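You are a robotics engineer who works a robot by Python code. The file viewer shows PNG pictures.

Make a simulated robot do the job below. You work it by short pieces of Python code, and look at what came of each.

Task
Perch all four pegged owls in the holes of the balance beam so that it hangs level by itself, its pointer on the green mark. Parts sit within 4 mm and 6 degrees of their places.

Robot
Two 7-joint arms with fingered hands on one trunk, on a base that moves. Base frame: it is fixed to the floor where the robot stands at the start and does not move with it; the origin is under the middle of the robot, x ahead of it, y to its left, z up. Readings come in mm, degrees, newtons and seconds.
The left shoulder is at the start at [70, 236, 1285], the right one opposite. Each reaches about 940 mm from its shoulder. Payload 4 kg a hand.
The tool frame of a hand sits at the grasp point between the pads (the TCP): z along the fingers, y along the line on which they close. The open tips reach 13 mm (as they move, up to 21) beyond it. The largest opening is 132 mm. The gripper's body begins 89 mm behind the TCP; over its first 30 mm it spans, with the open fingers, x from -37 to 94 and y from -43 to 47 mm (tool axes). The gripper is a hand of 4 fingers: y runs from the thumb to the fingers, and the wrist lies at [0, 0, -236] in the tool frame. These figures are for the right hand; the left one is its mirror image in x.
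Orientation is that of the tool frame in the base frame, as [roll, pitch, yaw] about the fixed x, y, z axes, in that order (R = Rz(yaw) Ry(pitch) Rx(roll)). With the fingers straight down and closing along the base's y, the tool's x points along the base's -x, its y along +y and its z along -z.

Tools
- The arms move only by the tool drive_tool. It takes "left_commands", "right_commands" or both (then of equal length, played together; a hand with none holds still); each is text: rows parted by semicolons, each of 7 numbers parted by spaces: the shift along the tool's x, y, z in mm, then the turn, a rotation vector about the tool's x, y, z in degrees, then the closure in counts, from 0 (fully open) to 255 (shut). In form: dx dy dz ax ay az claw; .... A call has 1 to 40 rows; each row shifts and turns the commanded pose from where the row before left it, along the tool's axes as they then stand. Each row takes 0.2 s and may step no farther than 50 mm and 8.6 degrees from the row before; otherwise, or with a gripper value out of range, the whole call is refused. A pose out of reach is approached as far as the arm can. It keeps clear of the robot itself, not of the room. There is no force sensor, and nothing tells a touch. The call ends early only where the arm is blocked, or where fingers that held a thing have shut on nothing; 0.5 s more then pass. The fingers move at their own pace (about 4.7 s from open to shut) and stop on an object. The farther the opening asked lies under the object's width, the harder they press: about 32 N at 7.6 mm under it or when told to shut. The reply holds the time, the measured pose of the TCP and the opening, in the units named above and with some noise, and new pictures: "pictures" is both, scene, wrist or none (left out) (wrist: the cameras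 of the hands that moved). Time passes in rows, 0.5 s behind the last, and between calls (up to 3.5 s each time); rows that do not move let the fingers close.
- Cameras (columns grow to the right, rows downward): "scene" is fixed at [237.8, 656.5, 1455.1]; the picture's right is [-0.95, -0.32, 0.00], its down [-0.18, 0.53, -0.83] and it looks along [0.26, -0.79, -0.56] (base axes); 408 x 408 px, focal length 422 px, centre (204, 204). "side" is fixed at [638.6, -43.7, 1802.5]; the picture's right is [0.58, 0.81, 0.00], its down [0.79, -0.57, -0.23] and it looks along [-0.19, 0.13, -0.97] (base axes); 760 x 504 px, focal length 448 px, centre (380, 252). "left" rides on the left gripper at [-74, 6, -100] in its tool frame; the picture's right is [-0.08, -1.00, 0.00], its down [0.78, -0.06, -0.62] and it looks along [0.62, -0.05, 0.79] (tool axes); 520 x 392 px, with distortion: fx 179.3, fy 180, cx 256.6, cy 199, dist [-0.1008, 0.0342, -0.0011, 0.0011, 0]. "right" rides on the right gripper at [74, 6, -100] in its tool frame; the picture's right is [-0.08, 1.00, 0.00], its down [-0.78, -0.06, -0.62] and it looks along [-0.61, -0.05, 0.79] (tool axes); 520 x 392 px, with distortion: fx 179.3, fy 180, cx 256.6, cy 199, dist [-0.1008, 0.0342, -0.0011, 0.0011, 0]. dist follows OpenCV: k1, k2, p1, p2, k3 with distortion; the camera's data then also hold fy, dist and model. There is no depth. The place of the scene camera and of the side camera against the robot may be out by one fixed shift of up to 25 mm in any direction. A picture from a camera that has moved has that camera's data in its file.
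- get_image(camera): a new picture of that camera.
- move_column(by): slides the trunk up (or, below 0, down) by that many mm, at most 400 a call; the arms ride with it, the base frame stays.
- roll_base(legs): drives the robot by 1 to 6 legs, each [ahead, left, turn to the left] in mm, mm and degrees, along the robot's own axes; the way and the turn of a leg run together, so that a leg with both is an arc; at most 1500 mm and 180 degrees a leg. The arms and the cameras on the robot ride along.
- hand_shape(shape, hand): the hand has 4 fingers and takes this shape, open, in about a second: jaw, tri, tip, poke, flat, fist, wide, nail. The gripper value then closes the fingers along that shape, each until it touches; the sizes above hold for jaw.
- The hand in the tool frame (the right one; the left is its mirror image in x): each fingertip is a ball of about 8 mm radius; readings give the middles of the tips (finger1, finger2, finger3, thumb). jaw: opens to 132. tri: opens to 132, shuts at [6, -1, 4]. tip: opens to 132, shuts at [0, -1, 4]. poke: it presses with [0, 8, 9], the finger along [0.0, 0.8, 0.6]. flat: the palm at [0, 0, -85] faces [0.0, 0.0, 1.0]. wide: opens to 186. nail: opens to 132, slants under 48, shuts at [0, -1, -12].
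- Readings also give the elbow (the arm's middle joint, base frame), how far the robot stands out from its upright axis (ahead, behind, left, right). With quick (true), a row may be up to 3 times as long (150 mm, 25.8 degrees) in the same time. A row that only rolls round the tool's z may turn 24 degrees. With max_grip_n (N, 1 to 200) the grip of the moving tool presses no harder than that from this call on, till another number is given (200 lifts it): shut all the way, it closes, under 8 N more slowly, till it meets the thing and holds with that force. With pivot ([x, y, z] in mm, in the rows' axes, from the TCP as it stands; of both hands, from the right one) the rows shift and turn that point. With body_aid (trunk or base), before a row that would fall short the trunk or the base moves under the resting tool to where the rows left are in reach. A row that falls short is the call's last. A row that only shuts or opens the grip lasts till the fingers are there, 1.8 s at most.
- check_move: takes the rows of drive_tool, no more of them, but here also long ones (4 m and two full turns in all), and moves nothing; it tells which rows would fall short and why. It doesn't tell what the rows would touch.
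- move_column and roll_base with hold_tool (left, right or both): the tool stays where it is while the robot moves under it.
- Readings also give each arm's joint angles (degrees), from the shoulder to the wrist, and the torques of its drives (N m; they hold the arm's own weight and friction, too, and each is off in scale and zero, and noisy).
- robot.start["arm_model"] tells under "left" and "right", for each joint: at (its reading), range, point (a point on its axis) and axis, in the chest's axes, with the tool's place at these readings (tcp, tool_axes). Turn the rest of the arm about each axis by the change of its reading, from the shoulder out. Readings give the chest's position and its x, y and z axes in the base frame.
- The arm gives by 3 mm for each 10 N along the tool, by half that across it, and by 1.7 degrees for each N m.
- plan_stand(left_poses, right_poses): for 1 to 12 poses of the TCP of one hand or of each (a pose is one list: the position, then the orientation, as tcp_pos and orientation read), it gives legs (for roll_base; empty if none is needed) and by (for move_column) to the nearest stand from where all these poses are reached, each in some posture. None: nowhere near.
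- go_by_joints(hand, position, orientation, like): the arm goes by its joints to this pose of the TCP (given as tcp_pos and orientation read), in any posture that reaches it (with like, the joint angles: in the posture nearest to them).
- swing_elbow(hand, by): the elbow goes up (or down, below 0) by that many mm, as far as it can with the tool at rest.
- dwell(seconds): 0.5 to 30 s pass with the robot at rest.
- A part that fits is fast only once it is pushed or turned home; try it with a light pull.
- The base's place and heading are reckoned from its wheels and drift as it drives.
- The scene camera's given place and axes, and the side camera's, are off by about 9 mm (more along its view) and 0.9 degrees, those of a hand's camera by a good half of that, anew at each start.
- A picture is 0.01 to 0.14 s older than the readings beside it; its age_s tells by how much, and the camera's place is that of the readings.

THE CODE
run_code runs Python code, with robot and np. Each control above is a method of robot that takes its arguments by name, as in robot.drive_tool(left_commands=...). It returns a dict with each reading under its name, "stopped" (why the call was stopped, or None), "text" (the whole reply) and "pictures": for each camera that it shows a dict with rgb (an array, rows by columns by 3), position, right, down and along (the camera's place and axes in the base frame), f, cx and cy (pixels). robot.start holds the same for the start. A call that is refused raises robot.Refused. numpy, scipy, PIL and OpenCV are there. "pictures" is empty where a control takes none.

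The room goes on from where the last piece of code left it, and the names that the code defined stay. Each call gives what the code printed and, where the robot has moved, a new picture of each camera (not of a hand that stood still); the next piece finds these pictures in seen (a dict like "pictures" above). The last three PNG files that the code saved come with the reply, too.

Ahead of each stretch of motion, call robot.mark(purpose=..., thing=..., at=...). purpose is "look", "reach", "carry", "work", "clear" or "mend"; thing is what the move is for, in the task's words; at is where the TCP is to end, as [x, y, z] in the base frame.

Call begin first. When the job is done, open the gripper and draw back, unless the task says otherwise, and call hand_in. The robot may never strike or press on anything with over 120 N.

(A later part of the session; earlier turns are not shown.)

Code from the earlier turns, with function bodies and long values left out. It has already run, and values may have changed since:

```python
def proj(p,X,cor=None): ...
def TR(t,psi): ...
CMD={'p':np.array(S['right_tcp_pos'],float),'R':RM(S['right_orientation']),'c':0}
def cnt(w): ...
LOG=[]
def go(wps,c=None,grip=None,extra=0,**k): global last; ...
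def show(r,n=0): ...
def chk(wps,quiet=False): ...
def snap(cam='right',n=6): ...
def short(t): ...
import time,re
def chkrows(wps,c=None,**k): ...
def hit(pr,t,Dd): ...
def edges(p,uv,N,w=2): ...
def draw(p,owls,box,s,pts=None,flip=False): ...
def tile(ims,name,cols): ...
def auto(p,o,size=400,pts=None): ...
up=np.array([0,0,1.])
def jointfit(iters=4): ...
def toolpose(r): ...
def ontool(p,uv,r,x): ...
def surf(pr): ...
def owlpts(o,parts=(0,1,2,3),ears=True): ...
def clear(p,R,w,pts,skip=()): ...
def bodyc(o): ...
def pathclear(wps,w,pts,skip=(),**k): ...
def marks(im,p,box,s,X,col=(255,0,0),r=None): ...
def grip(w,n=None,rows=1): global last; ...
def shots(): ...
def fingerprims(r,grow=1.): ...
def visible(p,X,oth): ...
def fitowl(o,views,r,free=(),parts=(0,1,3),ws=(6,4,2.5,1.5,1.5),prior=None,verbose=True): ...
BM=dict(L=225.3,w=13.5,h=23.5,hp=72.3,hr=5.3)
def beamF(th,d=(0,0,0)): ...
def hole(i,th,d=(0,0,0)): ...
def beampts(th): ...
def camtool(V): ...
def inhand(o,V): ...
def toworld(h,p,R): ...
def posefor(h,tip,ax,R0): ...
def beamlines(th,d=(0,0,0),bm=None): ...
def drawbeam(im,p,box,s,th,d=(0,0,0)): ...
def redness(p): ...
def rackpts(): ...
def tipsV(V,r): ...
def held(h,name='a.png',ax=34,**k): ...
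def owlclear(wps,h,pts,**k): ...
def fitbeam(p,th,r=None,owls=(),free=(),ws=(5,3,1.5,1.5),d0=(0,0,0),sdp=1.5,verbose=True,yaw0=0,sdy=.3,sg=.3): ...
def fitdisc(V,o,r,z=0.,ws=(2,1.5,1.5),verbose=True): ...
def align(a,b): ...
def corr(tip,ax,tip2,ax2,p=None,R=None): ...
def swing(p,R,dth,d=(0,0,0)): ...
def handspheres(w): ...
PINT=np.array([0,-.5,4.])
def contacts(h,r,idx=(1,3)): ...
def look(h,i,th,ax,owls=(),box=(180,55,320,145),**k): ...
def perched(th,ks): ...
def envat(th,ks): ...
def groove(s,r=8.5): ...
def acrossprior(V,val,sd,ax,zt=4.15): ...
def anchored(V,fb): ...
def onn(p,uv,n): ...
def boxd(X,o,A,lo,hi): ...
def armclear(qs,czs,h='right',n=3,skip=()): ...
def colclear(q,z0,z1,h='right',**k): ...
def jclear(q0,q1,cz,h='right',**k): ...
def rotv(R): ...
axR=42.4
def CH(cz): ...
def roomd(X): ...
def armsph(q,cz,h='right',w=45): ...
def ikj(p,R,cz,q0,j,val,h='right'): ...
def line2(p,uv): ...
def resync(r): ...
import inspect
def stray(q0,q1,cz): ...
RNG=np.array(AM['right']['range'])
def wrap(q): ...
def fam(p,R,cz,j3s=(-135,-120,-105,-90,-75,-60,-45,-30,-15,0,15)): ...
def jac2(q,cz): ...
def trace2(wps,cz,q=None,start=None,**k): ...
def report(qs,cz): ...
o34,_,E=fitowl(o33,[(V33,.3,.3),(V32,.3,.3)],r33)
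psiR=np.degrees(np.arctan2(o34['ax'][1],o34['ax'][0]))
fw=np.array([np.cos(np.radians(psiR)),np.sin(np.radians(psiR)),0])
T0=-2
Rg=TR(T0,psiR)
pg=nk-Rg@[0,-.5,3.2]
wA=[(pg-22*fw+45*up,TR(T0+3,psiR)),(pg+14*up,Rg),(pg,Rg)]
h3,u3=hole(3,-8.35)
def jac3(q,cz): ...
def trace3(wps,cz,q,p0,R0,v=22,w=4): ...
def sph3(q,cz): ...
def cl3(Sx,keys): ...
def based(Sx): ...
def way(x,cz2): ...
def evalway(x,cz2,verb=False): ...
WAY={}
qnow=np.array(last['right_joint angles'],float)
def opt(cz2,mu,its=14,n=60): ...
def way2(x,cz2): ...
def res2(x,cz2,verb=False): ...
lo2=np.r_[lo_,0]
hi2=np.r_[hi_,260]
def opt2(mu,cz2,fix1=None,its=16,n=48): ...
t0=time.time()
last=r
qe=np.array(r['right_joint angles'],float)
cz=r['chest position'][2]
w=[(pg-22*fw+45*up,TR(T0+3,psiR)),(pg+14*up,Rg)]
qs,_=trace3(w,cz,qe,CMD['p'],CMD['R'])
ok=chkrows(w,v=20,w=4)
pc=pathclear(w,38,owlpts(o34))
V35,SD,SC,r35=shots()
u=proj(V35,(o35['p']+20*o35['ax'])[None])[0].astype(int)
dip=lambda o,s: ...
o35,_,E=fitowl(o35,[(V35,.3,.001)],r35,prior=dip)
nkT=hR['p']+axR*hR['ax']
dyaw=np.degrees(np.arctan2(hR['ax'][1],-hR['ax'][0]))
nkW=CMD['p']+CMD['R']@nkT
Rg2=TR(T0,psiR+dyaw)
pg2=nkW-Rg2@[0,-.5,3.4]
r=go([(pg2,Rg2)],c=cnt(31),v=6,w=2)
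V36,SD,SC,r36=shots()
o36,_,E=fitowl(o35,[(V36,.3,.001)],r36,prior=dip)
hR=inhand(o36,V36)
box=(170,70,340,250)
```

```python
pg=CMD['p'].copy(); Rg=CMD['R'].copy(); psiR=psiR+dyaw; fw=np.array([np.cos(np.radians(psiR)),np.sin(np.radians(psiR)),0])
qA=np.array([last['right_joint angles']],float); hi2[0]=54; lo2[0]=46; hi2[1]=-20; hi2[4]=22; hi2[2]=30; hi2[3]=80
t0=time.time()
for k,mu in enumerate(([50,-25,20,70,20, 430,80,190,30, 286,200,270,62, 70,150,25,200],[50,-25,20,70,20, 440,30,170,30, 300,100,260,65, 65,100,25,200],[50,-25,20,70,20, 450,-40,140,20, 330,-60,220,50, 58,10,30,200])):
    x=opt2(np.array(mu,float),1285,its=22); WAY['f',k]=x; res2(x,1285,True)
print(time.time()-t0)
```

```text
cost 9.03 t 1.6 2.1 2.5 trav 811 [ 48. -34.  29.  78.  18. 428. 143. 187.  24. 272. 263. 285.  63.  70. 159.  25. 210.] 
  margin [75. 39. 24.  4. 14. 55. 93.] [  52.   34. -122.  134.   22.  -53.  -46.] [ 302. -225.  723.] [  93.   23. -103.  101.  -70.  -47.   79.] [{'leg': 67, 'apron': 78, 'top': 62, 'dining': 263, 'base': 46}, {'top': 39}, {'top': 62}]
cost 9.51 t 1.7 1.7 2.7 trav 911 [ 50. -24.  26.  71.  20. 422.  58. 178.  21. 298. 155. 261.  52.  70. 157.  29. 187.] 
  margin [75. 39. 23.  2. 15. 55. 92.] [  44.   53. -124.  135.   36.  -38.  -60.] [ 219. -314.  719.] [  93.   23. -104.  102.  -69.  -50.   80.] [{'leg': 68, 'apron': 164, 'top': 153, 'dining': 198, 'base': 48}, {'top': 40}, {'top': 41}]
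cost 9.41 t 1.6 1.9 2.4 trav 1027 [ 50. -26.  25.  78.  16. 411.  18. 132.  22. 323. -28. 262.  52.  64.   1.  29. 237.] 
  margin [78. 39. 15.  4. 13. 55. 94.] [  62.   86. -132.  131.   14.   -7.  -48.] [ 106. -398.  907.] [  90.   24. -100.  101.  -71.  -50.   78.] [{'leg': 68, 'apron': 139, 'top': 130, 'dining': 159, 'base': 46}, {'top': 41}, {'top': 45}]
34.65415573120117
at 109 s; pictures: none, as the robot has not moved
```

```python
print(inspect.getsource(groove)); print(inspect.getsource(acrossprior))
for c,r in LOG:
    if r['right_width']<34: f=np.array(r['right_fingertips']); print(r['clock'],r['right_width'],f[1],f[3],np.linalg.norm(f[1]-f[3]).round(1),c['c'])
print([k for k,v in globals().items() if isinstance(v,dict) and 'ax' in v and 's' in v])
for k,v in list(globals().items()):
    if isinstance(v,dict) and 'ax' in v and 's' in v and np.linalg.norm(v['p'])<100:
        d=PINT-v['p']; print(k,round(v['s'],1),v['p'],v['ax']*100,'axial %.1f across %.1f'%(d@v['ax'],d@np.cross([0,1,0],v['ax'])))
```

```text
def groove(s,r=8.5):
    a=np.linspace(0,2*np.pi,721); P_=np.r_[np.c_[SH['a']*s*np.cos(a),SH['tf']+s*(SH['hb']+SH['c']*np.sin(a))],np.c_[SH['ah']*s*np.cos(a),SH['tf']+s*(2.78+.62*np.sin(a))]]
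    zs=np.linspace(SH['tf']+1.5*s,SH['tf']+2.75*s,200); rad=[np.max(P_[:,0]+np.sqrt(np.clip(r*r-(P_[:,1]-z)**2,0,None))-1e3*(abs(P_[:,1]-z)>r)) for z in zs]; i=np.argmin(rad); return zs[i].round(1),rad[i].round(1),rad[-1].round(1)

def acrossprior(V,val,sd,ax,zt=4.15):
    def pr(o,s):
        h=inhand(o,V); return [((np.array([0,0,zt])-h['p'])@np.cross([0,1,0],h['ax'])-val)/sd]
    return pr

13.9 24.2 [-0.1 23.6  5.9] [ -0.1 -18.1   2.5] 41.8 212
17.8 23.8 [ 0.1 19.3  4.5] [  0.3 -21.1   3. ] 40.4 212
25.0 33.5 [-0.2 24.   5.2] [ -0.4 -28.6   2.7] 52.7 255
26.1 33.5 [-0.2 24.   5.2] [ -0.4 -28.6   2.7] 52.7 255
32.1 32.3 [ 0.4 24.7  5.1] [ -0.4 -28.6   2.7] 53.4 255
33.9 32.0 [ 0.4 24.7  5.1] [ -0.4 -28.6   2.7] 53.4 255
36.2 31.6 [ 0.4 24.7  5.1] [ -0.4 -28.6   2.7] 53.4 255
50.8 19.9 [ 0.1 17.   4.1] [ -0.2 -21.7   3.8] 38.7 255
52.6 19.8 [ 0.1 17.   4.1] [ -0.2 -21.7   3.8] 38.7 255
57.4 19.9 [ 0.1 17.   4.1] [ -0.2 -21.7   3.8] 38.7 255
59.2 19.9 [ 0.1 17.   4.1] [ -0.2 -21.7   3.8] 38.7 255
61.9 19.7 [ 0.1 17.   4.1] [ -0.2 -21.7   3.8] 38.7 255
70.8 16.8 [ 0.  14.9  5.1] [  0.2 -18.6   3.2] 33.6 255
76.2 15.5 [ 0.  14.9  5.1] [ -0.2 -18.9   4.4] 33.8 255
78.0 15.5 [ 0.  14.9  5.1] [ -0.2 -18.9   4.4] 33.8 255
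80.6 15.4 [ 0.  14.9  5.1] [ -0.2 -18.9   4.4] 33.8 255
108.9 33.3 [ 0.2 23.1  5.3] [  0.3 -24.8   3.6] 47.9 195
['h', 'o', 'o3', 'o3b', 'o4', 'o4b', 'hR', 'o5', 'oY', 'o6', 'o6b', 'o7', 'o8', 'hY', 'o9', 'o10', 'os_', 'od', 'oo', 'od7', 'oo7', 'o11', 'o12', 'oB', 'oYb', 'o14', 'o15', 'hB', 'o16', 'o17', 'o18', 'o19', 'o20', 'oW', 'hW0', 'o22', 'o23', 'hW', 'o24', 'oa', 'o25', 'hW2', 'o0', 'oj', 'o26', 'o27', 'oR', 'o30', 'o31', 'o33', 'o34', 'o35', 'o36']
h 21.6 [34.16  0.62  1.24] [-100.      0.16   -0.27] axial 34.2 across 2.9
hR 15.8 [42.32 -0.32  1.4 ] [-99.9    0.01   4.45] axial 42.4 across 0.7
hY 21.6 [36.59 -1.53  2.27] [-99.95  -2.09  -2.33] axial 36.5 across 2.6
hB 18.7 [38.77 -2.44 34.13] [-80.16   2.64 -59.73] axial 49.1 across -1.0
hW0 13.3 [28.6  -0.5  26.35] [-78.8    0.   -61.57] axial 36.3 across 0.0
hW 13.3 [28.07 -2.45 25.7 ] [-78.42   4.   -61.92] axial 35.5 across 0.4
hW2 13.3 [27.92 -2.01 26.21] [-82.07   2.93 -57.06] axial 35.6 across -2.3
at 109 s; pictures: none, as the robot has not moved
```

```python
print(groove(15.85),groove(18.72),groove(13.25))
robot.mark(purpose='mend',thing='red owl',at=[round(float(v)) for v in pg])
r=grip(0,1.6,rows=1)
V37,SD,SC,r37,o37,hR1=held(hR,ax=axR); contacts(hR1,r37)
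o37b,_,E=fitowl(o37,[(V37,.3,.001)],r37,prior=dip); contacts(inhand(o37b,V37),r37)
```

```text
(np.float64(40.4), np.float64(19.1), np.float64(21.0)) (np.float64(46.9), np.float64(20.8), np.float64(23.3)) (np.float64(34.4), np.float64(17.5), np.float64(19.0))
rows 0 t 110.1 stop None tcp [542.5, -52.7, 16.8] cmd [541.72 -53.52  16.75] dR [-0.31  0.06  0.09] w 17.3
  tips [[22.9, 97.1, -8.8], [-0.1, 16.6, 4.8], [-23.1, 97.0, -7.9], [0.4, -19.5, 4.1]] 
  q [31.7, 14.2, -27.0, 39.6, -50.2, -54.6, 0.5] tau [18.12, 2.45, 3.28, 5.79, 0.12, 0.11, 0.01] elbow [276.5, -124.1, 437.6] chest [2.1, 183.0, 711.5]
p [505.06 -33.66  14.43] tilt [ 50.1  -27.66] tip [489.68 -25.16  15.29] sd [0.05 0.05 0.17 0.15 0.11] {} off [-0. -0.] n [83] rms 0.88
in hand [42.19 -0.63  2.78] [-99.99   0.59   1.54] pinch [-0.21 -0.38  3.44] turn 1.7
  tip 1 axial 42.4 radial 17.0 across 1.4
  tip 3 axial 41.7 radial 19.1 across 0.7
p [505.2  -33.56  15.68] tilt [ 49.9 -27.8] tip [489.88 -25.02  17.06] sd [0.06 0.05 0.16 0.1  0.11] {} off [0. 0.] n [81] rms 0.99
  tip 1 axial 42.4 radial 17.0 across 1.4
  tip 3 axial 41.8 radial 19.1 across 0.7
at 110 s; pictures: scene, right, side, a.png
```

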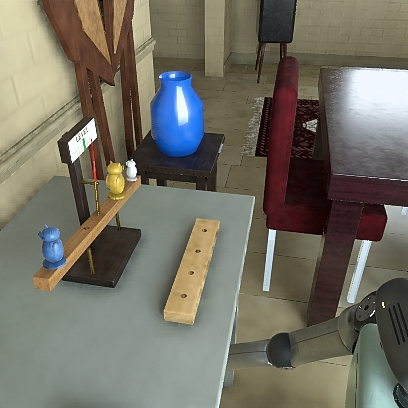

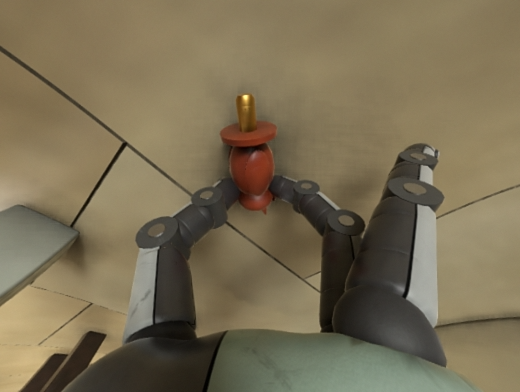

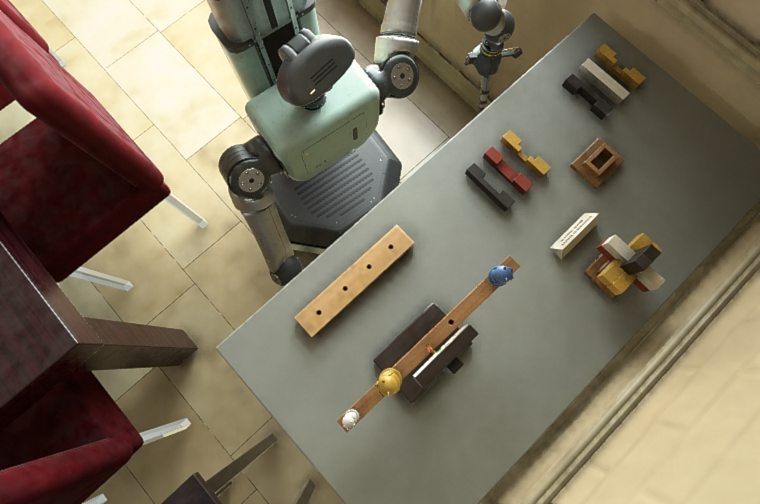

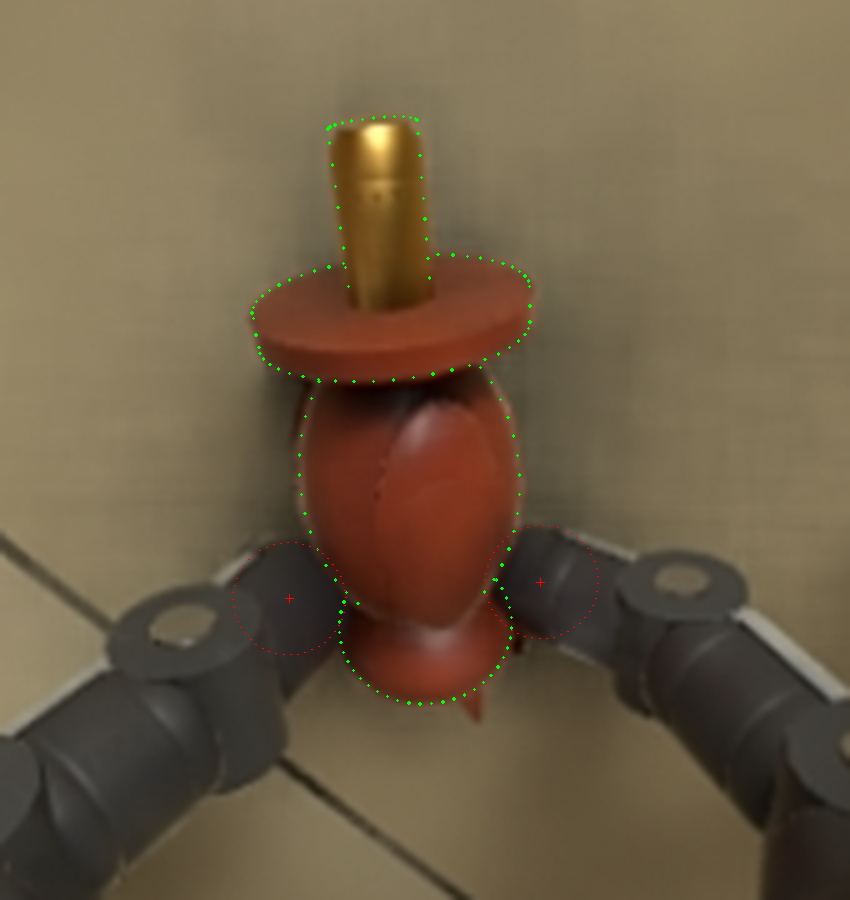

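```python
x=WAY['f',0]; wS,wR,wC,s,cz1=way2(x,1285)
wS=[wS[0],(pg-30*fw+50*up,TR(38,psiR)),(pg-32*fw+22*np.cross(up,fw)+85*up,TR(48,psiR+13))]
qs,_=trace3(wS,711.5,last['right_joint angles'],CMD['p'],CMD['R']); report(qs,711.5); ok=chkrows(wS,v=16,w=6.5); print(ok); assert ok=='ok'
robot.mark(purpose='mend',thing='red owl',at=[round(float(v)) for v in wS[-1][0]])
r=go(wS,v=16,w=6.5)
V38,SD,SC,r38=shots()
def refit(V,r,angs=(48,58,68,78,88)):
    best=None
    for a in angs:
        ax=np.array([-np.sin(np.radians(a)),0,-np.cos(np.radians(a))]); h=dict(p=np.array([0,-1,4.])-axR*ax,ax=ax,s=15.85)
        try: o,_,E=fitowl(toworld(h,*camtool(V)),[(V,.3,.001)],r)
        except Exception as e: print(a,e); continue
        h=inhand(o,V); print(a,'rel tilt',np.degrees(np.arctan2(-h['ax'][0],-h['ax'][2])).round(1),h['p']+axR*h['ax'])
        if best is None or len(E[0])>best[0]: best=(len(E[0]),o,h)
    return best[1:]
o38,hR2=refit(V38,r38); contacts(hR2,r38); print(o38['ax'])
box=(170,70,340,250); marks(draw(V38,[o38],box,5),V38,box,5,tipsV(V38,r38),r=8).save('a.png')
```

```text
q [  40.   35. -108.   89.   33.  -65.   -1.] margin [ 84.  39.  39.  47.  34.  48. 163.] elb [ 259. -229.  476.] [(68, 'leg', 'fore'), (105, 'base', 'wr'), (222, 'apron', 'upper')]
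ok
rows 12 t 112.8 stop None tcp [525.5, -17.6, 100.9] cmd [524.57 -18.68 101.75] dR [-0.19  0.06  0.06] w 17.4
  tips [[23.6, 94.7, -6.3], [-0.1, 16.6, 4.8], [-23.6, 94.3, -4.4], [0.4, -19.5, 4.1]] 
  q [40.5, 34.9, -107.9, 89.0, 32.4, -65.7, -0.7] tau [13.15, 3.26, 6.86, 3.76, 1.14, -0.04, 0.07] elbow [261.9, -229.3, 477.2] chest [1.9, 182.9, 711.5]
p [528.46 -21.24  55.99] tilt [1.94 1.74] tip [527.86 -21.78  38.41] sd [0.17 0.08 0.08 0.36 0.17] {} off [-0. -0.] n [82] rms 0.95
48 rel tilt 49.4 [-1.43 -0.55  5.03]
p [528.46 -21.24  55.99] tilt [1.95 1.74] tip [527.86 -21.78  38.41] sd [0.17 0.08 0.08 0.36 0.17] {} off [-0. -0.] n [82] rms 0.95
58 rel tilt 49.4 [-1.43 -0.55  5.03]
p [528.45 -21.24  55.99] tilt [1.96 1.74] tip [527.85 -21.77  38.41] sd [0.17 0.08 0.08 0.36 0.17] {} off [-0. -0.] n [82] rms 0.95
68 rel tilt 49.4 [-1.43 -0.55  5.03]
p [512.38 -14.83  62.35] tilt [28.35 -8.12] tip [503.67 -12.33  47.26] sd [0.35 0.17 0.16 0.32 0.21] {} off [-0. -0.] n [57] rms 1.32
78 rel tilt 79.0 [-4.08 -0.44  7.45]
p [511.77 -16.04  62.62] tilt [29.09 -6.94] tip [502.84 -13.9   47.61] sd [0.36 0.15 0.16 0.32 0.19] {} off [ 0. -0.] n [57] rms 1.34
88 rel tilt 79.5 [-4.17 -0.77  7.42]
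  tip 1 axial 42.2 radial 17.2 across -1.0
  tip 3 axial 40.9 radial 19.0 across -1.9
[0.03 0.03 1.  ]
at 113 s; pictures: scene, right, side, a.png
```

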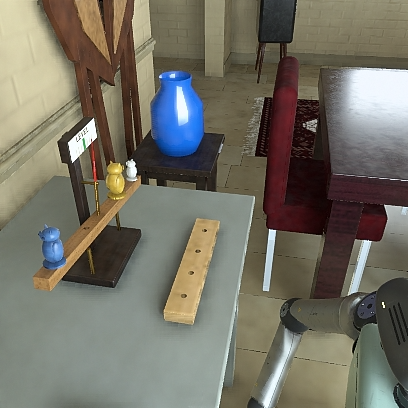

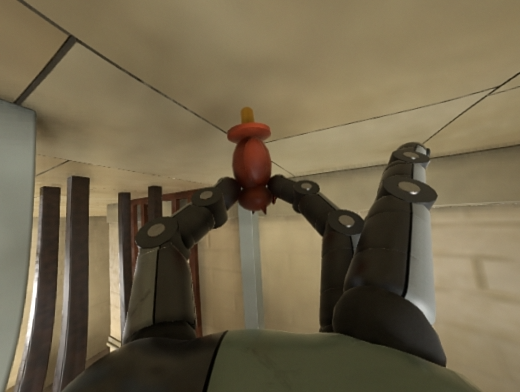

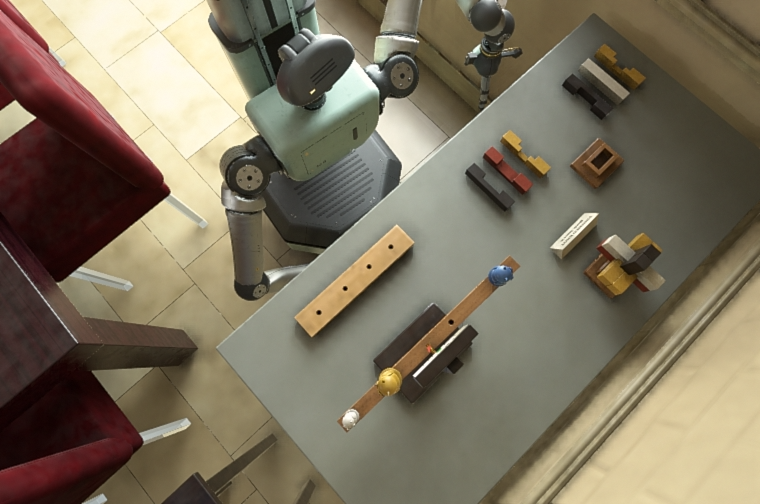

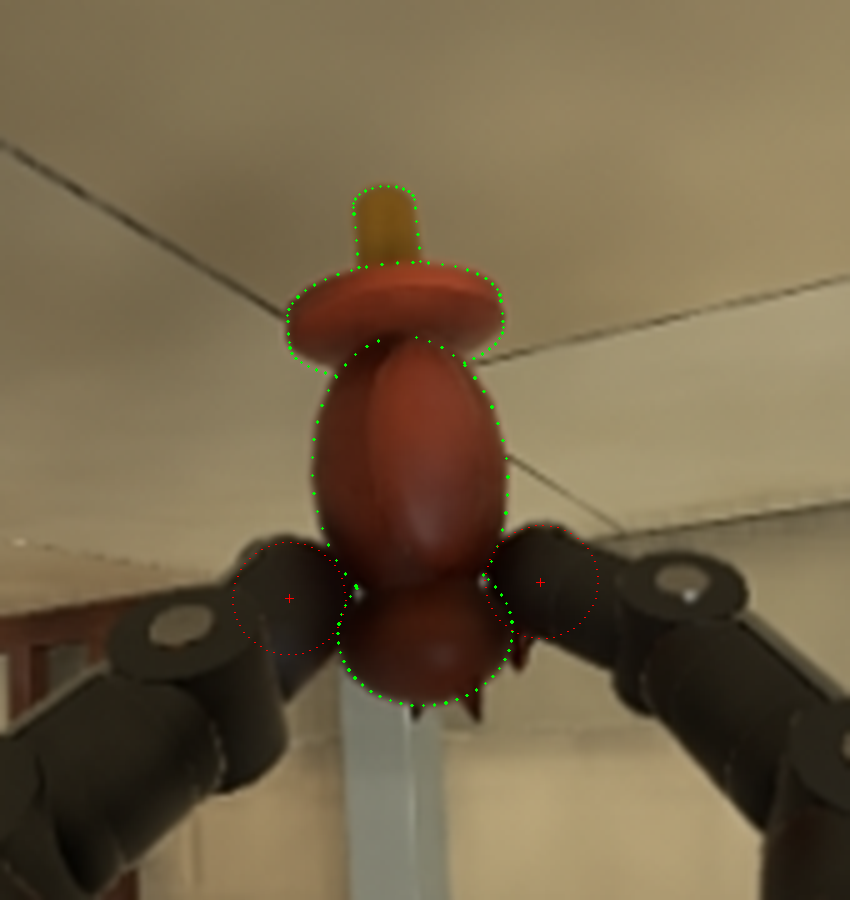

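```python
qS=np.array(last['right_joint angles'],float); pS=CMD['p'].copy(); RS=CMD['R'].copy()
def res2(x,cz2,verb=False):
    _,wR,wC,s,cz1=way2(x,cz2)
    q1,t1=trace3(wR,cz1,qS,pS+x[16]*up,RS); q2,t2=trace3(wC,cz2,q1[-1],s,wR[-1][1]); qs=np.r_[q1,q2]
    m=np.minimum(qs-RNG[:,0],RNG[:,1]-qs).min(0); pick=lambda q,n:q[np.linspace(0,len(q)-1,n).astype(int)]
    S1=np.concatenate([sph3(q,cz1) for q in np.r_[[qS],pick(q1,12)]]); c1=cl3(S1,('leg','apron','top','dining')); c1['base']=based(S1)+15
    S0=sph3(q1[-1],cz1); S2=np.concatenate([S0+[0,0,dz,0] for dz in np.linspace(0,cz2-cz1,14)]); c2=cl3(S2,('top',))
    S3=np.concatenate([sph3(q,cz2) for q in pick(q2,14)]); c3=cl3(S3,('top',))
    cs=np.array(list(c1.values())+list(c2.values())+list(c3.values())); trav=np.abs(np.diff(qs,axis=0)).sum()
    rr=np.r_[np.sqrt(t1+t2+trav*.003),np.maximum(0,np.array([12,20,20,12,24,12,12])-m)*.13,np.maximum(0,44-cs)*.1,.04*(x[0]-52)]
    if verb: print('cost %.2f t %.1f %.1f trav %d'%(rr@rr,t1,t2,trav),x.round(0),'\n  margin',m.round(0),q1[-1].round(0),jac3(q1[-1],cz1)[3][[3,5]].round(0).tolist(),q2[-1].round(0),[{k:int(v) for k,v in c.items()} for c in (c1,c2,c3)])
    return rr
hi2[0]=58; t0=time.time()
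for k,(cz2,mu) in enumerate(((1285,WAY['f',0]),(1285,WAY['f',1]),(1230,WAY['f',0]))):
    x=opt2(np.array(mu,float),cz2,its=24); WAY['g',k]=x; res2(x,cz2,True)
    _,wR,wC,s,cz1=way2(x,cz2); print('   check',short(chk([(p-x[16]*up,R) for p,R in wR]+[(p-(cz2-711)*up,R) for p,R in wC],True)))
print(time.time()-t0)
```

```text
cost 8.31 t 2.2 2.9 trav 561 [ 46. -53.  22.  78.  14. 485. 135. 218.  20. 274. 238. 271.  62.  79. 158.  31. 224.] 
  margin [65. 43. 18.  4. 20. 50. 89.] [  57.   35. -129.  134.   25.  -52.  -44.] [[312.0, -232.0, 756.0], [192.0, 88.0, 660.0]] [ 102.   20. -113.  101.  -64.  -39.   83.] [{'leg': 70, 'apron': 69, 'top': 45, 'dining': 259, 'base': 120}, {'top': 42}, {'top': 54}]
   check row 2, 3 (row 2:  body; short by 162.0 mm and 28.0 
cost 8.25 t 2.2 3.1 trav 570 [ 46. -33.  20.  70.  20. 472.  94. 237.  18. 276. 229. 291.  60.  82. 159.  34. 208.] 
  margin [64. 43. 18.  5. 21. 49. 88.] [  59.   37. -129.  138.   26.  -54.  -44.] [[312.0, -241.0, 750.0], [192.0, 80.0, 663.0]] [ 102.   20. -115.  101.  -63.  -38.   84.] [{'leg': 69, 'apron': 70, 'top': 46, 'dining': 231, 'base': 112}, {'top': 42}, {'top': 60}]
   check row 2, 3, 4 (row 2:  body; short by 123.0 mm and 21.0 
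cost 9.65 t 2.3 3.9 trav 606 [ 46. -27.  26.  77.  19. 467. 143. 227.  24. 273. 227. 293.  63.  97. 159.  37. 205.] 
  margin [54. 41. 18.  3. 20. 50. 84.] [  61.   38. -129.  138.   21.  -52.  -42.] [[315.0, -247.0, 759.0], [196.0, 74.0, 661.0]] [ 113.   18. -118.  104.  -64.  -30.   88.] [{'leg': 67, 'apron': 68, 'top': 44, 'dining': 254, 'base': 110}, {'top': 42}, {'top': 44}]
   check row 2, 3, 4 (row 2:  body; short by 120.0 mm and 22.0 
38.806145429611206
at 113 s; pictures: scene, side
```

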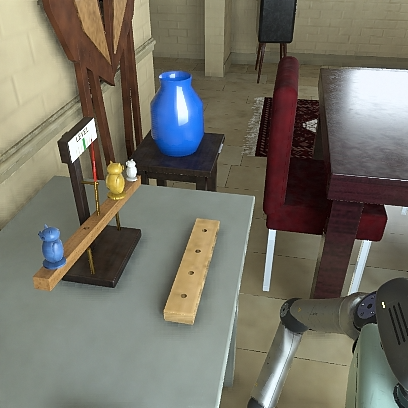

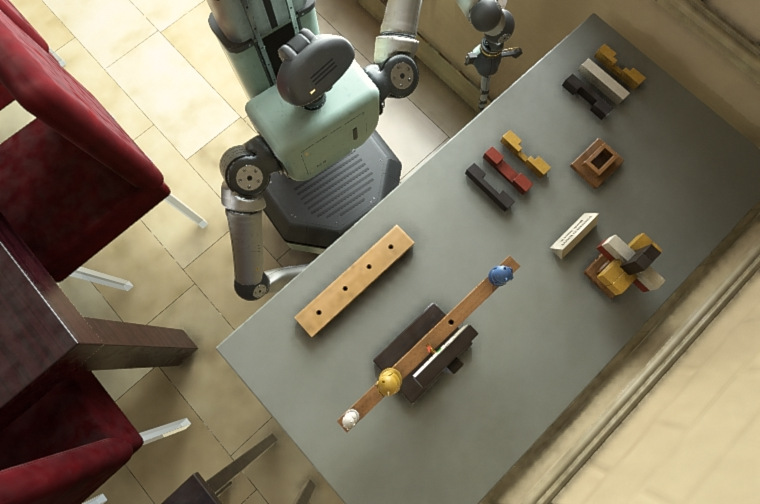

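```python
print(colclear(qS,711,902,skip=('floor',)))
robot.mark(purpose='mend',thing='red owl',at=[525,-18,291])
r=robot.move_column(by=190); last=r; resync(r); show(r)
V39,SD,SC,r39,o39,hR3=held(hR2,ax=axR); contacts(hR3,r39)
x=WAY['g',0].copy(); x[16]=r['chest position'][2]-711; x[0]=48; _,wR,wC,s,cz1=way2(x,1285); res2(x,1285,True)
print(chkrows(wR)); print(short(chk(wR+[(p-(1285-cz1)*up,R) for p,R in wC],True)))
```

```text
[(107, 'base', 'wr'), (120, 'leg', 'fore'), (124, 'apron', 'upper')]
rows 0 t 115.7 stop None tcp [526.3, -18.2, 291.7] cmd [526.3 -18.2 291.7] dR [0. 0. 0.] w 17.4
  tips [[23.6, 94.7, -6.3], [-0.1, 16.6, 4.8], [-23.6, 94.3, -4.4], [0.4, -19.5, 4.1]] 
  q [40.2, 34.9, -107.5, 88.8, 32.5, -65.5, -1.0] tau [12.99, 2.64, 6.81, 4.15, 1.12, 0.18, 0.1] elbow [260.7, -230.0, 663.9] chest [1.0, 181.5, 901.1]
p [527.91 -21.87 245.37] tilt [2.33 1.75] tip [527.2  -22.41 227.79] sd [0.17 0.08 0.07 0.36 0.17] {} off [-0. -0.] n [83] rms 0.97
in hand [30.94 -2.09 32.36] [-76.18   3.83 -64.67] pinch [-1.36 -0.47  4.94] turn 0.29
  tip 1 axial 42.2 radial 17.1 across -0.9
  tip 3 axial 40.9 radial 19.1 across -1.8
cost 9.48 t 2.2 2.9 trav 580 [ 48. -53.  22.  78.  14. 485. 135. 218.  20. 274. 238. 271.  62.  79. 158.  31. 190.] 
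  margin [61. 41. 13.  4. 23. 50. 85.] [  59.   33. -134.  134.   33.  -50.  -47.] [[320.0, -225.0, 726.0], [190.0, 83.0, 620.0]] [ 105.   18. -119.  102.  -61.  -39.   87.] [{'leg': 62, 'apron': 60, 'top': 44, 'dining': 267, 'base': 110}, {'top': 35}, {'top': 55}]
ok
ok
at 116 s; pictures: scene, right, left, side, a.png
```

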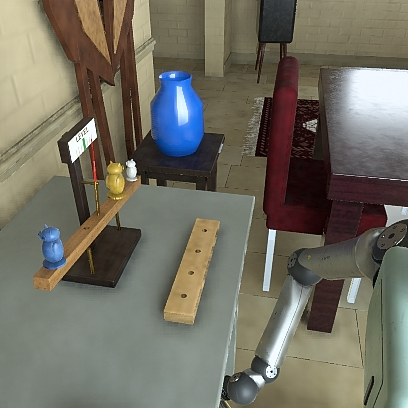

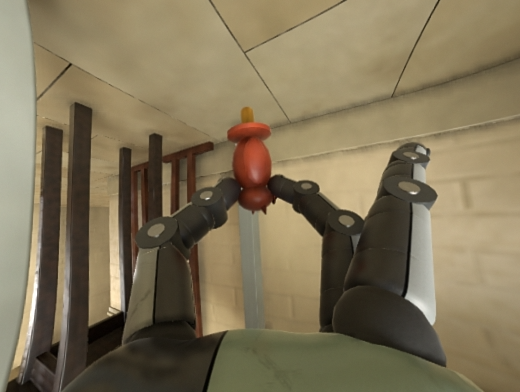

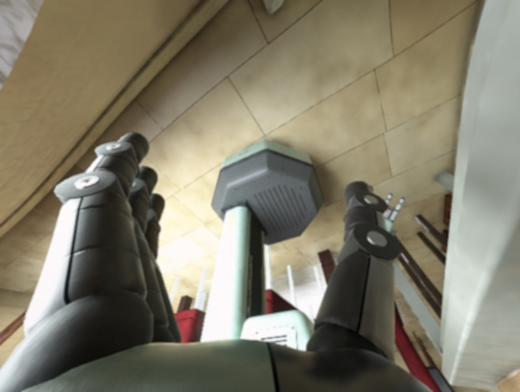

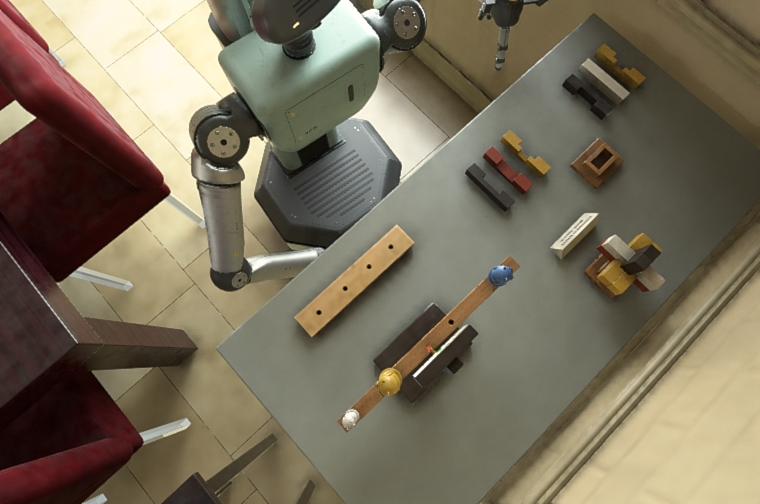

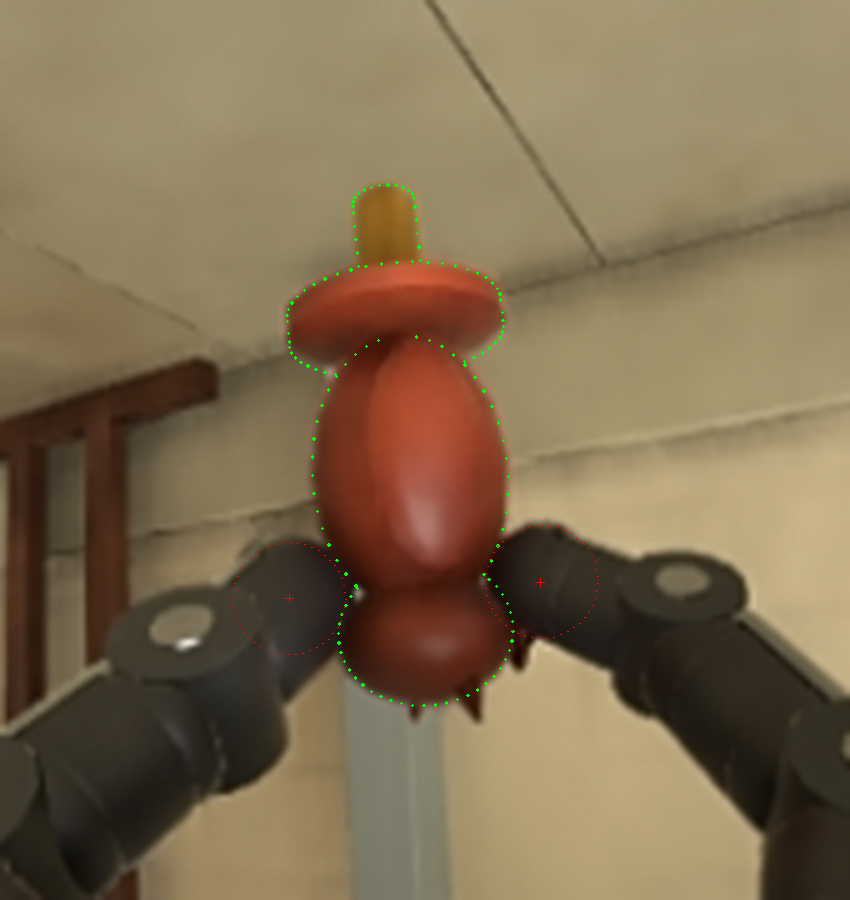

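```python
lo2[0]=46; hi2[0]=48
x=opt2(x,1285,fix1=190,its=20); res2(x,1285,True); xW=x.copy(); _,wR,wC,s,cz1=way2(x,1285)
ok=chkrows(wR,v=40,w=6.5); print(ok)
qs=trace2(wR,901); report(qs,901); cc=colclear(qs[-1],901,1285); print(cc)
assert ok=='ok' and cc[0][0]>=33 and armclear(qs,[901]*len(qs),n=1)[0][0]>=33
robot.mark(purpose='mend',thing='red owl',at=[round(float(v)) for v in wR[-1][0]])
r=go(wR,v=40,w=6.5)
V40,SD,SC,r40,o40,hR4=held(hR3,ax=axR); contacts(hR4,r40)
print(colclear(np.array(r['right_joint angles']),901,1285),colclear(np.array(r['left_joint angles']),901,1285,'left'))
```

```text
cost 8.36 t 2.4 2.8 trav 546 [ 47. -49.  21.  79.  11. 514. 127. 195.  17. 268. 239. 283.  67.  80. 158.  31. 190.] 
  margin [66. 44. 19.  4. 19. 50. 89.] [  60.   37. -128.  136.   18.  -48.  -42.] [[315.0, -242.0, 738.0], [200.0, 79.0, 633.0]] [ 101.   21. -113.  101.  -65.  -41.   83.] [{'leg': 66, 'apron': 67, 'top': 47, 'dining': 255, 'base': 107}, {'top': 42}, {'top': 63}]
ok
  q [  60.   37. -128.  135.   18.  -48.  -42.] margin [106.  58.  19.   9.  51.  50. 130.] elb [ 315. -242.  738.] [(47, 'top', 'upper'), (67, 'leg', 'upper'), (68, 'apron', 'upper')]
[(40, 'top', 'tP'), (65, 'apron', 'tP'), (67, 'leg', 'upper')]
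rows 16 t 119.3 stop None tcp [266.0, 237.1, 473.7] cmd [268.46 239.03 473.28] dR [-0.08  0.18  0.31] w 17.4
  tips [[23.6, 94.7, -6.3], [-0.1, 16.6, 4.8], [-23.6, 94.3, -4.4], [0.4, -19.5, 4.1]] 
  q [56.1, 39.5, -123.6, 135.8, 14.6, -47.5, -43.3] tau [10.32, 2.09, 6.13, 7.36, 0.98, 0.6, 0.06] elbow [296.6, -254.0, 727.3] chest [0.7, 181.7, 901.2]
p [269.35 238.16 428.09] tilt [-1.63  3.71] tip [269.85 237.02 410.54] sd [0.1  0.18 0.09 0.2  0.34] {} off [-0. -0.] n [76] rms 0.97
in hand [31.33 -2.3  31.64] [-76.51   5.48 -64.16] pinch [-1.11  0.02  4.44] turn 1.01
  tip 1 axial 42.3 radial 16.6 across -0.4
  tip 3 axial 40.4 radial 19.5 across -1.2
[(40, 'top', 'tP'), (65, 'apron', 'tP'), (84, 'leg', 'upper')] [(52, 'top', 'tD'), (78, 'apron', 't3'), (107, 'wall', 'cam')]
at 119 s; pictures: scene, right, side, a.png
```

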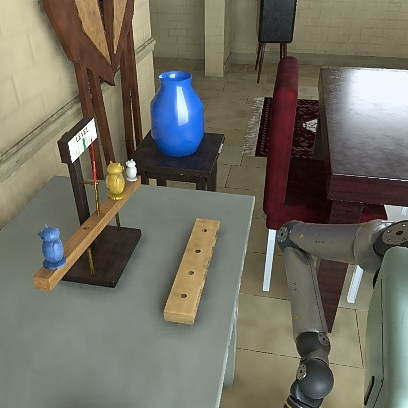

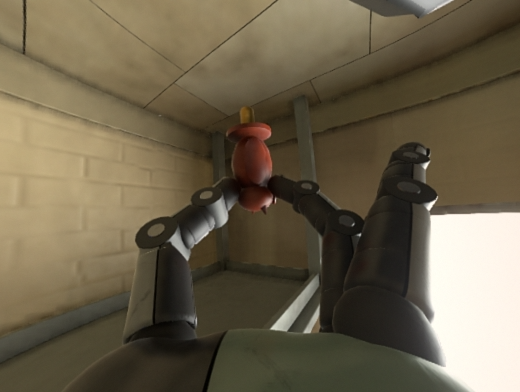

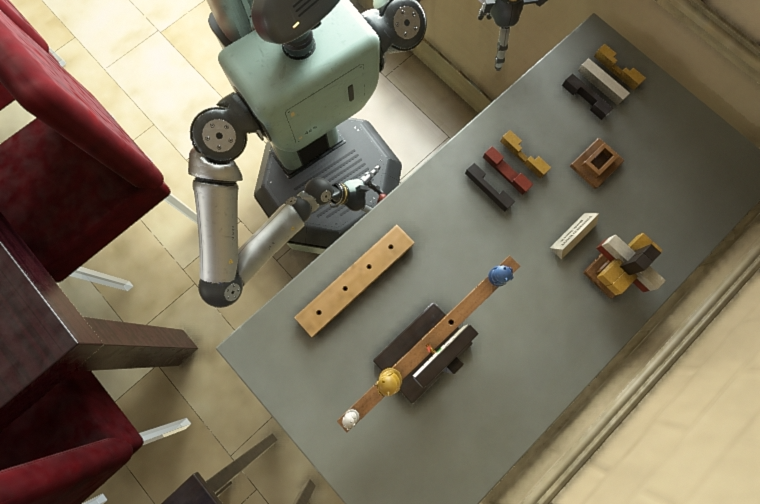

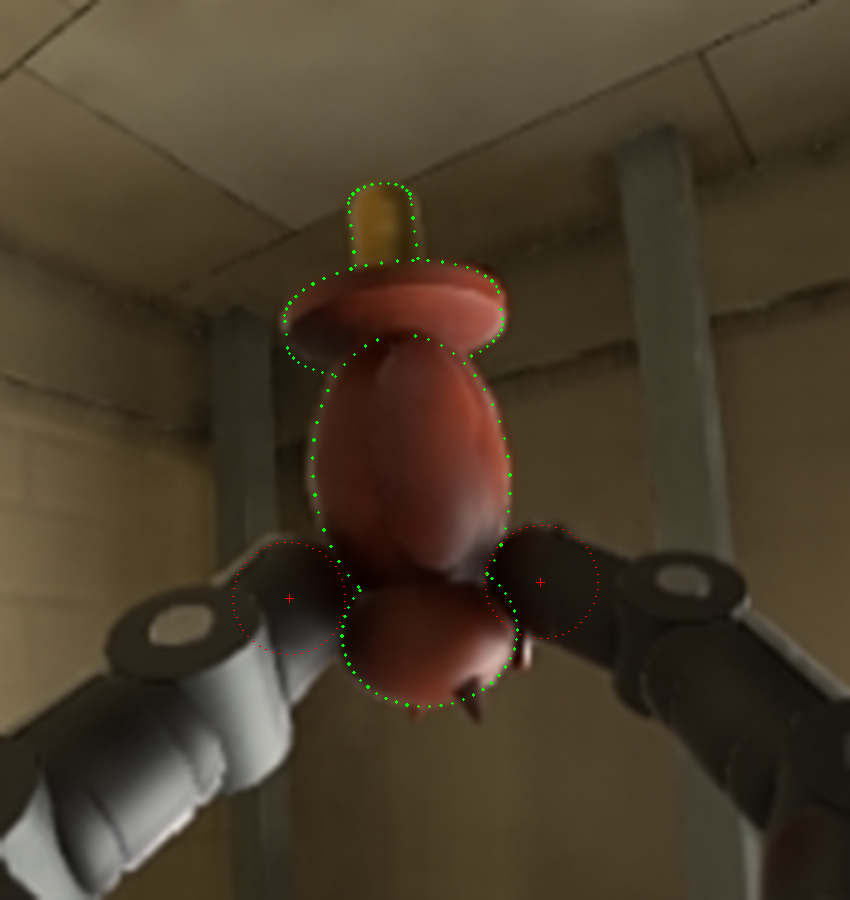

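```python
robot.mark(purpose='carry',thing='red owl',at=[266,237,865])
r=robot.move_column(by=392); last=r; resync(r); show(r)
V41,SD41,SC41,r41,o41,hR5=held(hR4,ax=axR); contacts(hR5,r41)
print([l for l in r['text'].split('\n') if 'reach' in l or 'heading' in l or 'left_tcp' in l])
```

```text
rows 0 t 124.6 stop None tcp [266.9, 236.5, 864.6] cmd [266.9 236.5 864.6] dR [0. 0. 0.] w 17.4
  tips [[23.6, 94.7, -6.3], [-0.1, 16.6, 4.8], [-23.6, 94.3, -4.4], [0.4, -19.5, 4.1]] 
  q [56.5, 39.5, -124.0, 135.8, 14.9, -47.4, -43.1] tau [9.74, 1.97, 5.73, 7.11, 1.08, 0.61, 0.0] elbow [298.0, -252.5, 1123.0] chest [1.1, 182.0, 1292.3]
p [269.97 237.92 819.49] tilt [-0.83  3.91] tip [270.23 236.72 801.93] sd [0.11 0.17 0.08 0.22 0.34] {} off [-0. -0.] n [84] rms 1.04
in hand [31.45 -1.87 31.72] [-77.22   4.26 -63.39] pinch [-1.29 -0.06  4.84] turn 0.92
  tip 1 axial 42.2 radial 16.7 across -0.8
  tip 3 axial 40.7 radial 19.5 across -1.6
['left_tcp_pos: [171.4, 664.7, 1167.5]', 'robot x, y, heading: [1.6, 182.6, 0.4]']
at 125 s; pictures: scene, right, left, side, a.png
```

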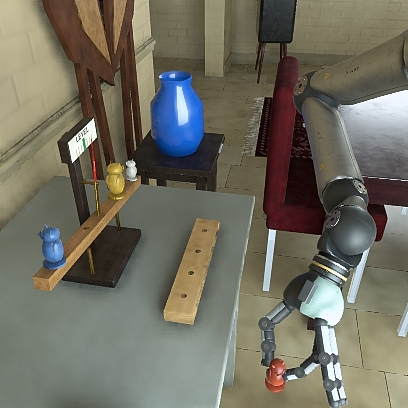

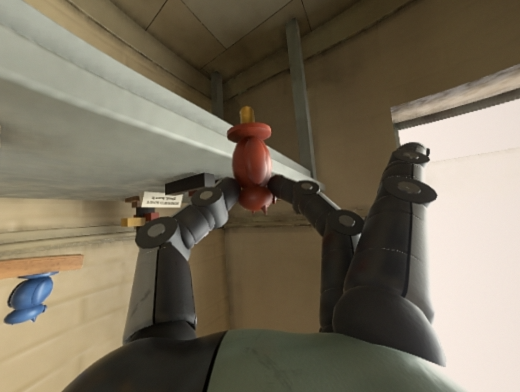

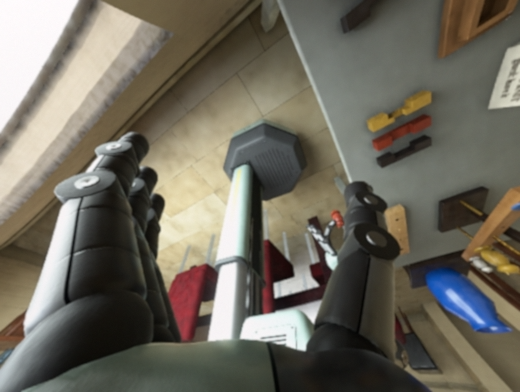

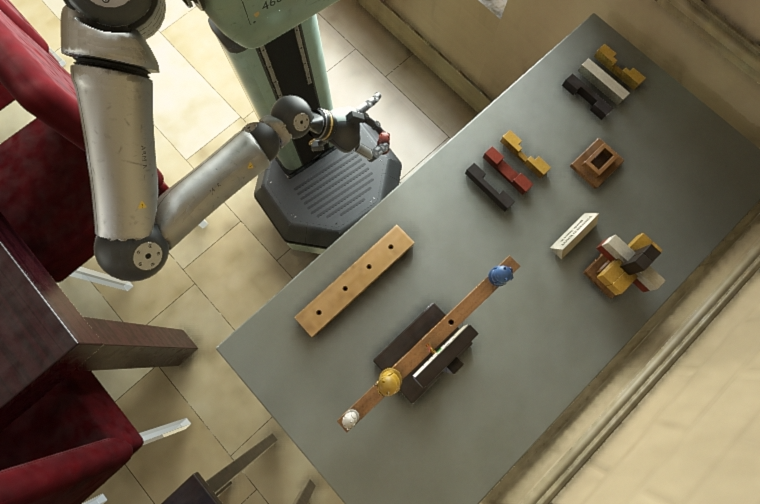

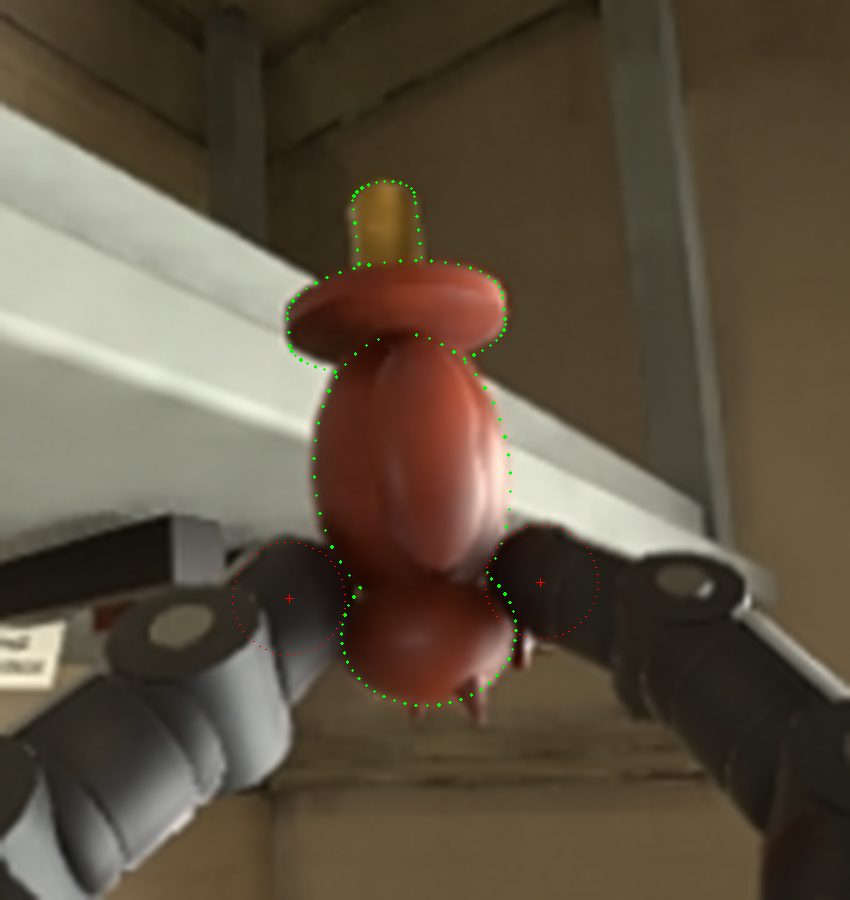

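```python
SC41=snap('scene',10); SD41=snap('side',10)
for vs in ([(V41,.3,.001),(SC41,.15,2.)],[(V41,.3,.001),(SD41,.15,2.)],[(V41,.5,.001),(SC41,.12,2.),(SD41,.12,2.)]):
    oj,_,E=fitowl(o41,vs,r41); hj=inhand(oj,V41); print('  rel',np.degrees(np.arctan2(-hj['ax'][0],-hj['ax'][2])).round(1),np.degrees(hj['ax'][1]).round(1))
for parts in ((0,1),(1,),(0,1,2,3)):
    ok_,_,E=fitowl(o41,[(V41,.3,.001)],r41,parts=parts); hk=inhand(ok_,V41); print('  rel',parts,np.degrees(np.arctan2(-hk['ax'][0],-hk['ax'][2])).round(1),np.degrees(hk['ax'][1]).round(1))
tile([auto(SC41,oj),auto(SD41,oj)]).save('a.png')
TH=-8.35; h3,u3=hole(3,TH); print(h3,u3,hole(3,0),BM)
E0=envat(TH,(1,2,4)); E1=envat(0,(1,2,4))
for psi in (10,5,0,-5,-10,-15,-20):
    p,R=posefor(hR5,h3+10*u3,u3,TR(50,psi)); p2=p-27.6*u3; p3,R3=swing(p2,R,-TH)
    print(psi,'hover',clear(p,R,17.4,E0),'seat',clear(p2,R,17.4,E0),'level',clear(p3,R3,17.4,E1),'open',clear(p3,R3,44,E1),'ret',clear(p3-25*R3[:,2],R3,44,E1))
```

```text
p [269.75 237.6  819.48] tilt [-0.28  4.86] tip [269.84 236.11 801.94] sd [0.1  0.18 0.08 0.12 0.18] {} off [-0.   -0.    1.2  -0.29] n [84, 60] rms 0.99
  rel 51.7 2.3
p [269.6  236.89 819.58] tilt [-0.06  6.13] tip [269.62 235.   802.09] sd [0.11 0.19 0.08 0.16 0.25] {} off [-0.   -0.   -1.3  -0.82] n [83, 47] rms 1.08
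  rel 53.0 2.6
p [269.78 237.5  819.48] tilt [-0.24  5.13] tip [269.85 235.93 801.95] sd [0.14 0.24 0.12 0.1  0.14] {} off [-0.   -0.    1.22 -0.33 -1.34 -0.83] n [83, 60, 48] rms 1.0
  rel 52.0 2.4
p [270.82 240.13 817.88] tilt [0.07 4.9 ] tip [270.8  238.62 800.34] sd [0.22 0.46 0.26 0.3  0.35] {} off [-0. -0.] n [62] rms 0.99
  rel (0, 1) 51.9 2.0
p [269.5  236.9  819.36] tilt [0.98 6.84] tip [269.2  234.79 801.89] sd [0.24 0.48 0.25 0.32 0.38] {} off [-0. -0.] n [39] rms 0.47
  rel (1,) 54.0 1.9
p [270.2  237.68 819.59] tilt [-1.31  3.78] tip [270.61 236.52 802.03] sd [0.11 0.17 0.08 0.21 0.36] {} off [-0. -0.] n [106] rms 1.05
  rel (0, 1, 2, 3) 50.3 2.8
Traceback (most recent call last):
  File "code111", line 6, in <module>
    tile([auto(SC41,oj),auto(SD41,oj)]).save('a.png')
    ~~~~^^^^^^^^^^^^^^^^^^^^^^^^^^^^^^^
TypeError: tile() missing 2 required positional arguments: 'name' and 'cols'
at 125 s; pictures: none, as the robot has not moved
```

```python
oj,_,E=fitowl(o41,[(V41,.3,.001),(SC41,.15,2.)],r41); hR6=inhand(oj,V41)
tile([auto(SC41,oj),auto(SD41,oj)],'a.png',2)
TH=-8.35; h3,u3=hole(3,TH); print(h3,u3,hole(3,0),BM)
E0=envat(TH,(1,2,4)); E1=envat(0,(1,2,4))
for psi in (15,10,5,0,-5,-10,-15,-20):
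    p,R=posefor(hR6,h3+10*u3,u3,TR(50,psi)); p2=p-27.6*u3; p3,R3=swing(p2,R,-TH)
    print(psi,'hover',clear(p,R,17.4,E0),'seat',clear(p2,R,17.4,E0),'level',clear(p3,R3,17.4,E1),'open',clear(p3,R3,42,E1),'ret',clear(p3-25*R3[:,2],R3,42,E1))
```

```text
p [269.75 237.6  819.48] tilt [-0.28  4.86] tip [269.84 236.11 801.94] sd [0.1  0.18 0.08 0.12 0.18] {} off [-0.   -0.    1.2  -0.29] n [84, 60] rms 0.99
[672.78 103.59 933.21] [ 0.02 -0.14  0.99] (array([674.08,  93.79, 923.99]), array([0., 0., 1.])) {'L': np.float64(224.90838927158404), 'w': np.float64(13.757435453682191), 'h': np.float64(23.930061487298406), 'hp': 72.3, 'hr': np.float64(5.380358681092368)}
15 hover (11.9, 't2') seat (7.5, 'f3c') level (7.5, 'f3c') open (4.3, 'tD') ret (15.1, 't3')
10 hover (15.3, 'tD') seat (3.5, 'f3c') level (3.5, 'f3c') open (3.5, 'f3c') ret (18.3, 't3')
5 hover (9.8, 'f1c') seat (3.3, 'f3c') level (3.3, 'f3c') open (3.3, 'f3c') ret (15.9, 'f3c')
0 hover (2.5, 'f1c') seat (-0.6, 'f1c') level (-0.6, 'f1c') open (-0.6, 'f1c') ret (13.1, 'f3c')
-5 hover (-2.1, 'f1c') seat (-6.1, 'f1c') level (-6.1, 'f1c') open (-6.1, 'f1c') ret (5.0, 'f1c')
-10 hover (-2.6, 'f1c') seat (-6.5, 'f1c') level (-6.5, 'f1c') open (-6.5, 'f1c') ret (-4.2, 'f1c')
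-15 hover (1.1, 'f1c') seat (-2.3, 'f1c') level (-2.3, 'f1c') open (-2.3, 'f1c') ret (-5.0, 'f1c')
-20 hover (6.5, 'f1c') seat (3.2, 'f1c') level (3.2, 'f1c') open (3.2, 'f1c') ret (-7.2, 'f1c')
at 125 s; pictures: a.png
```

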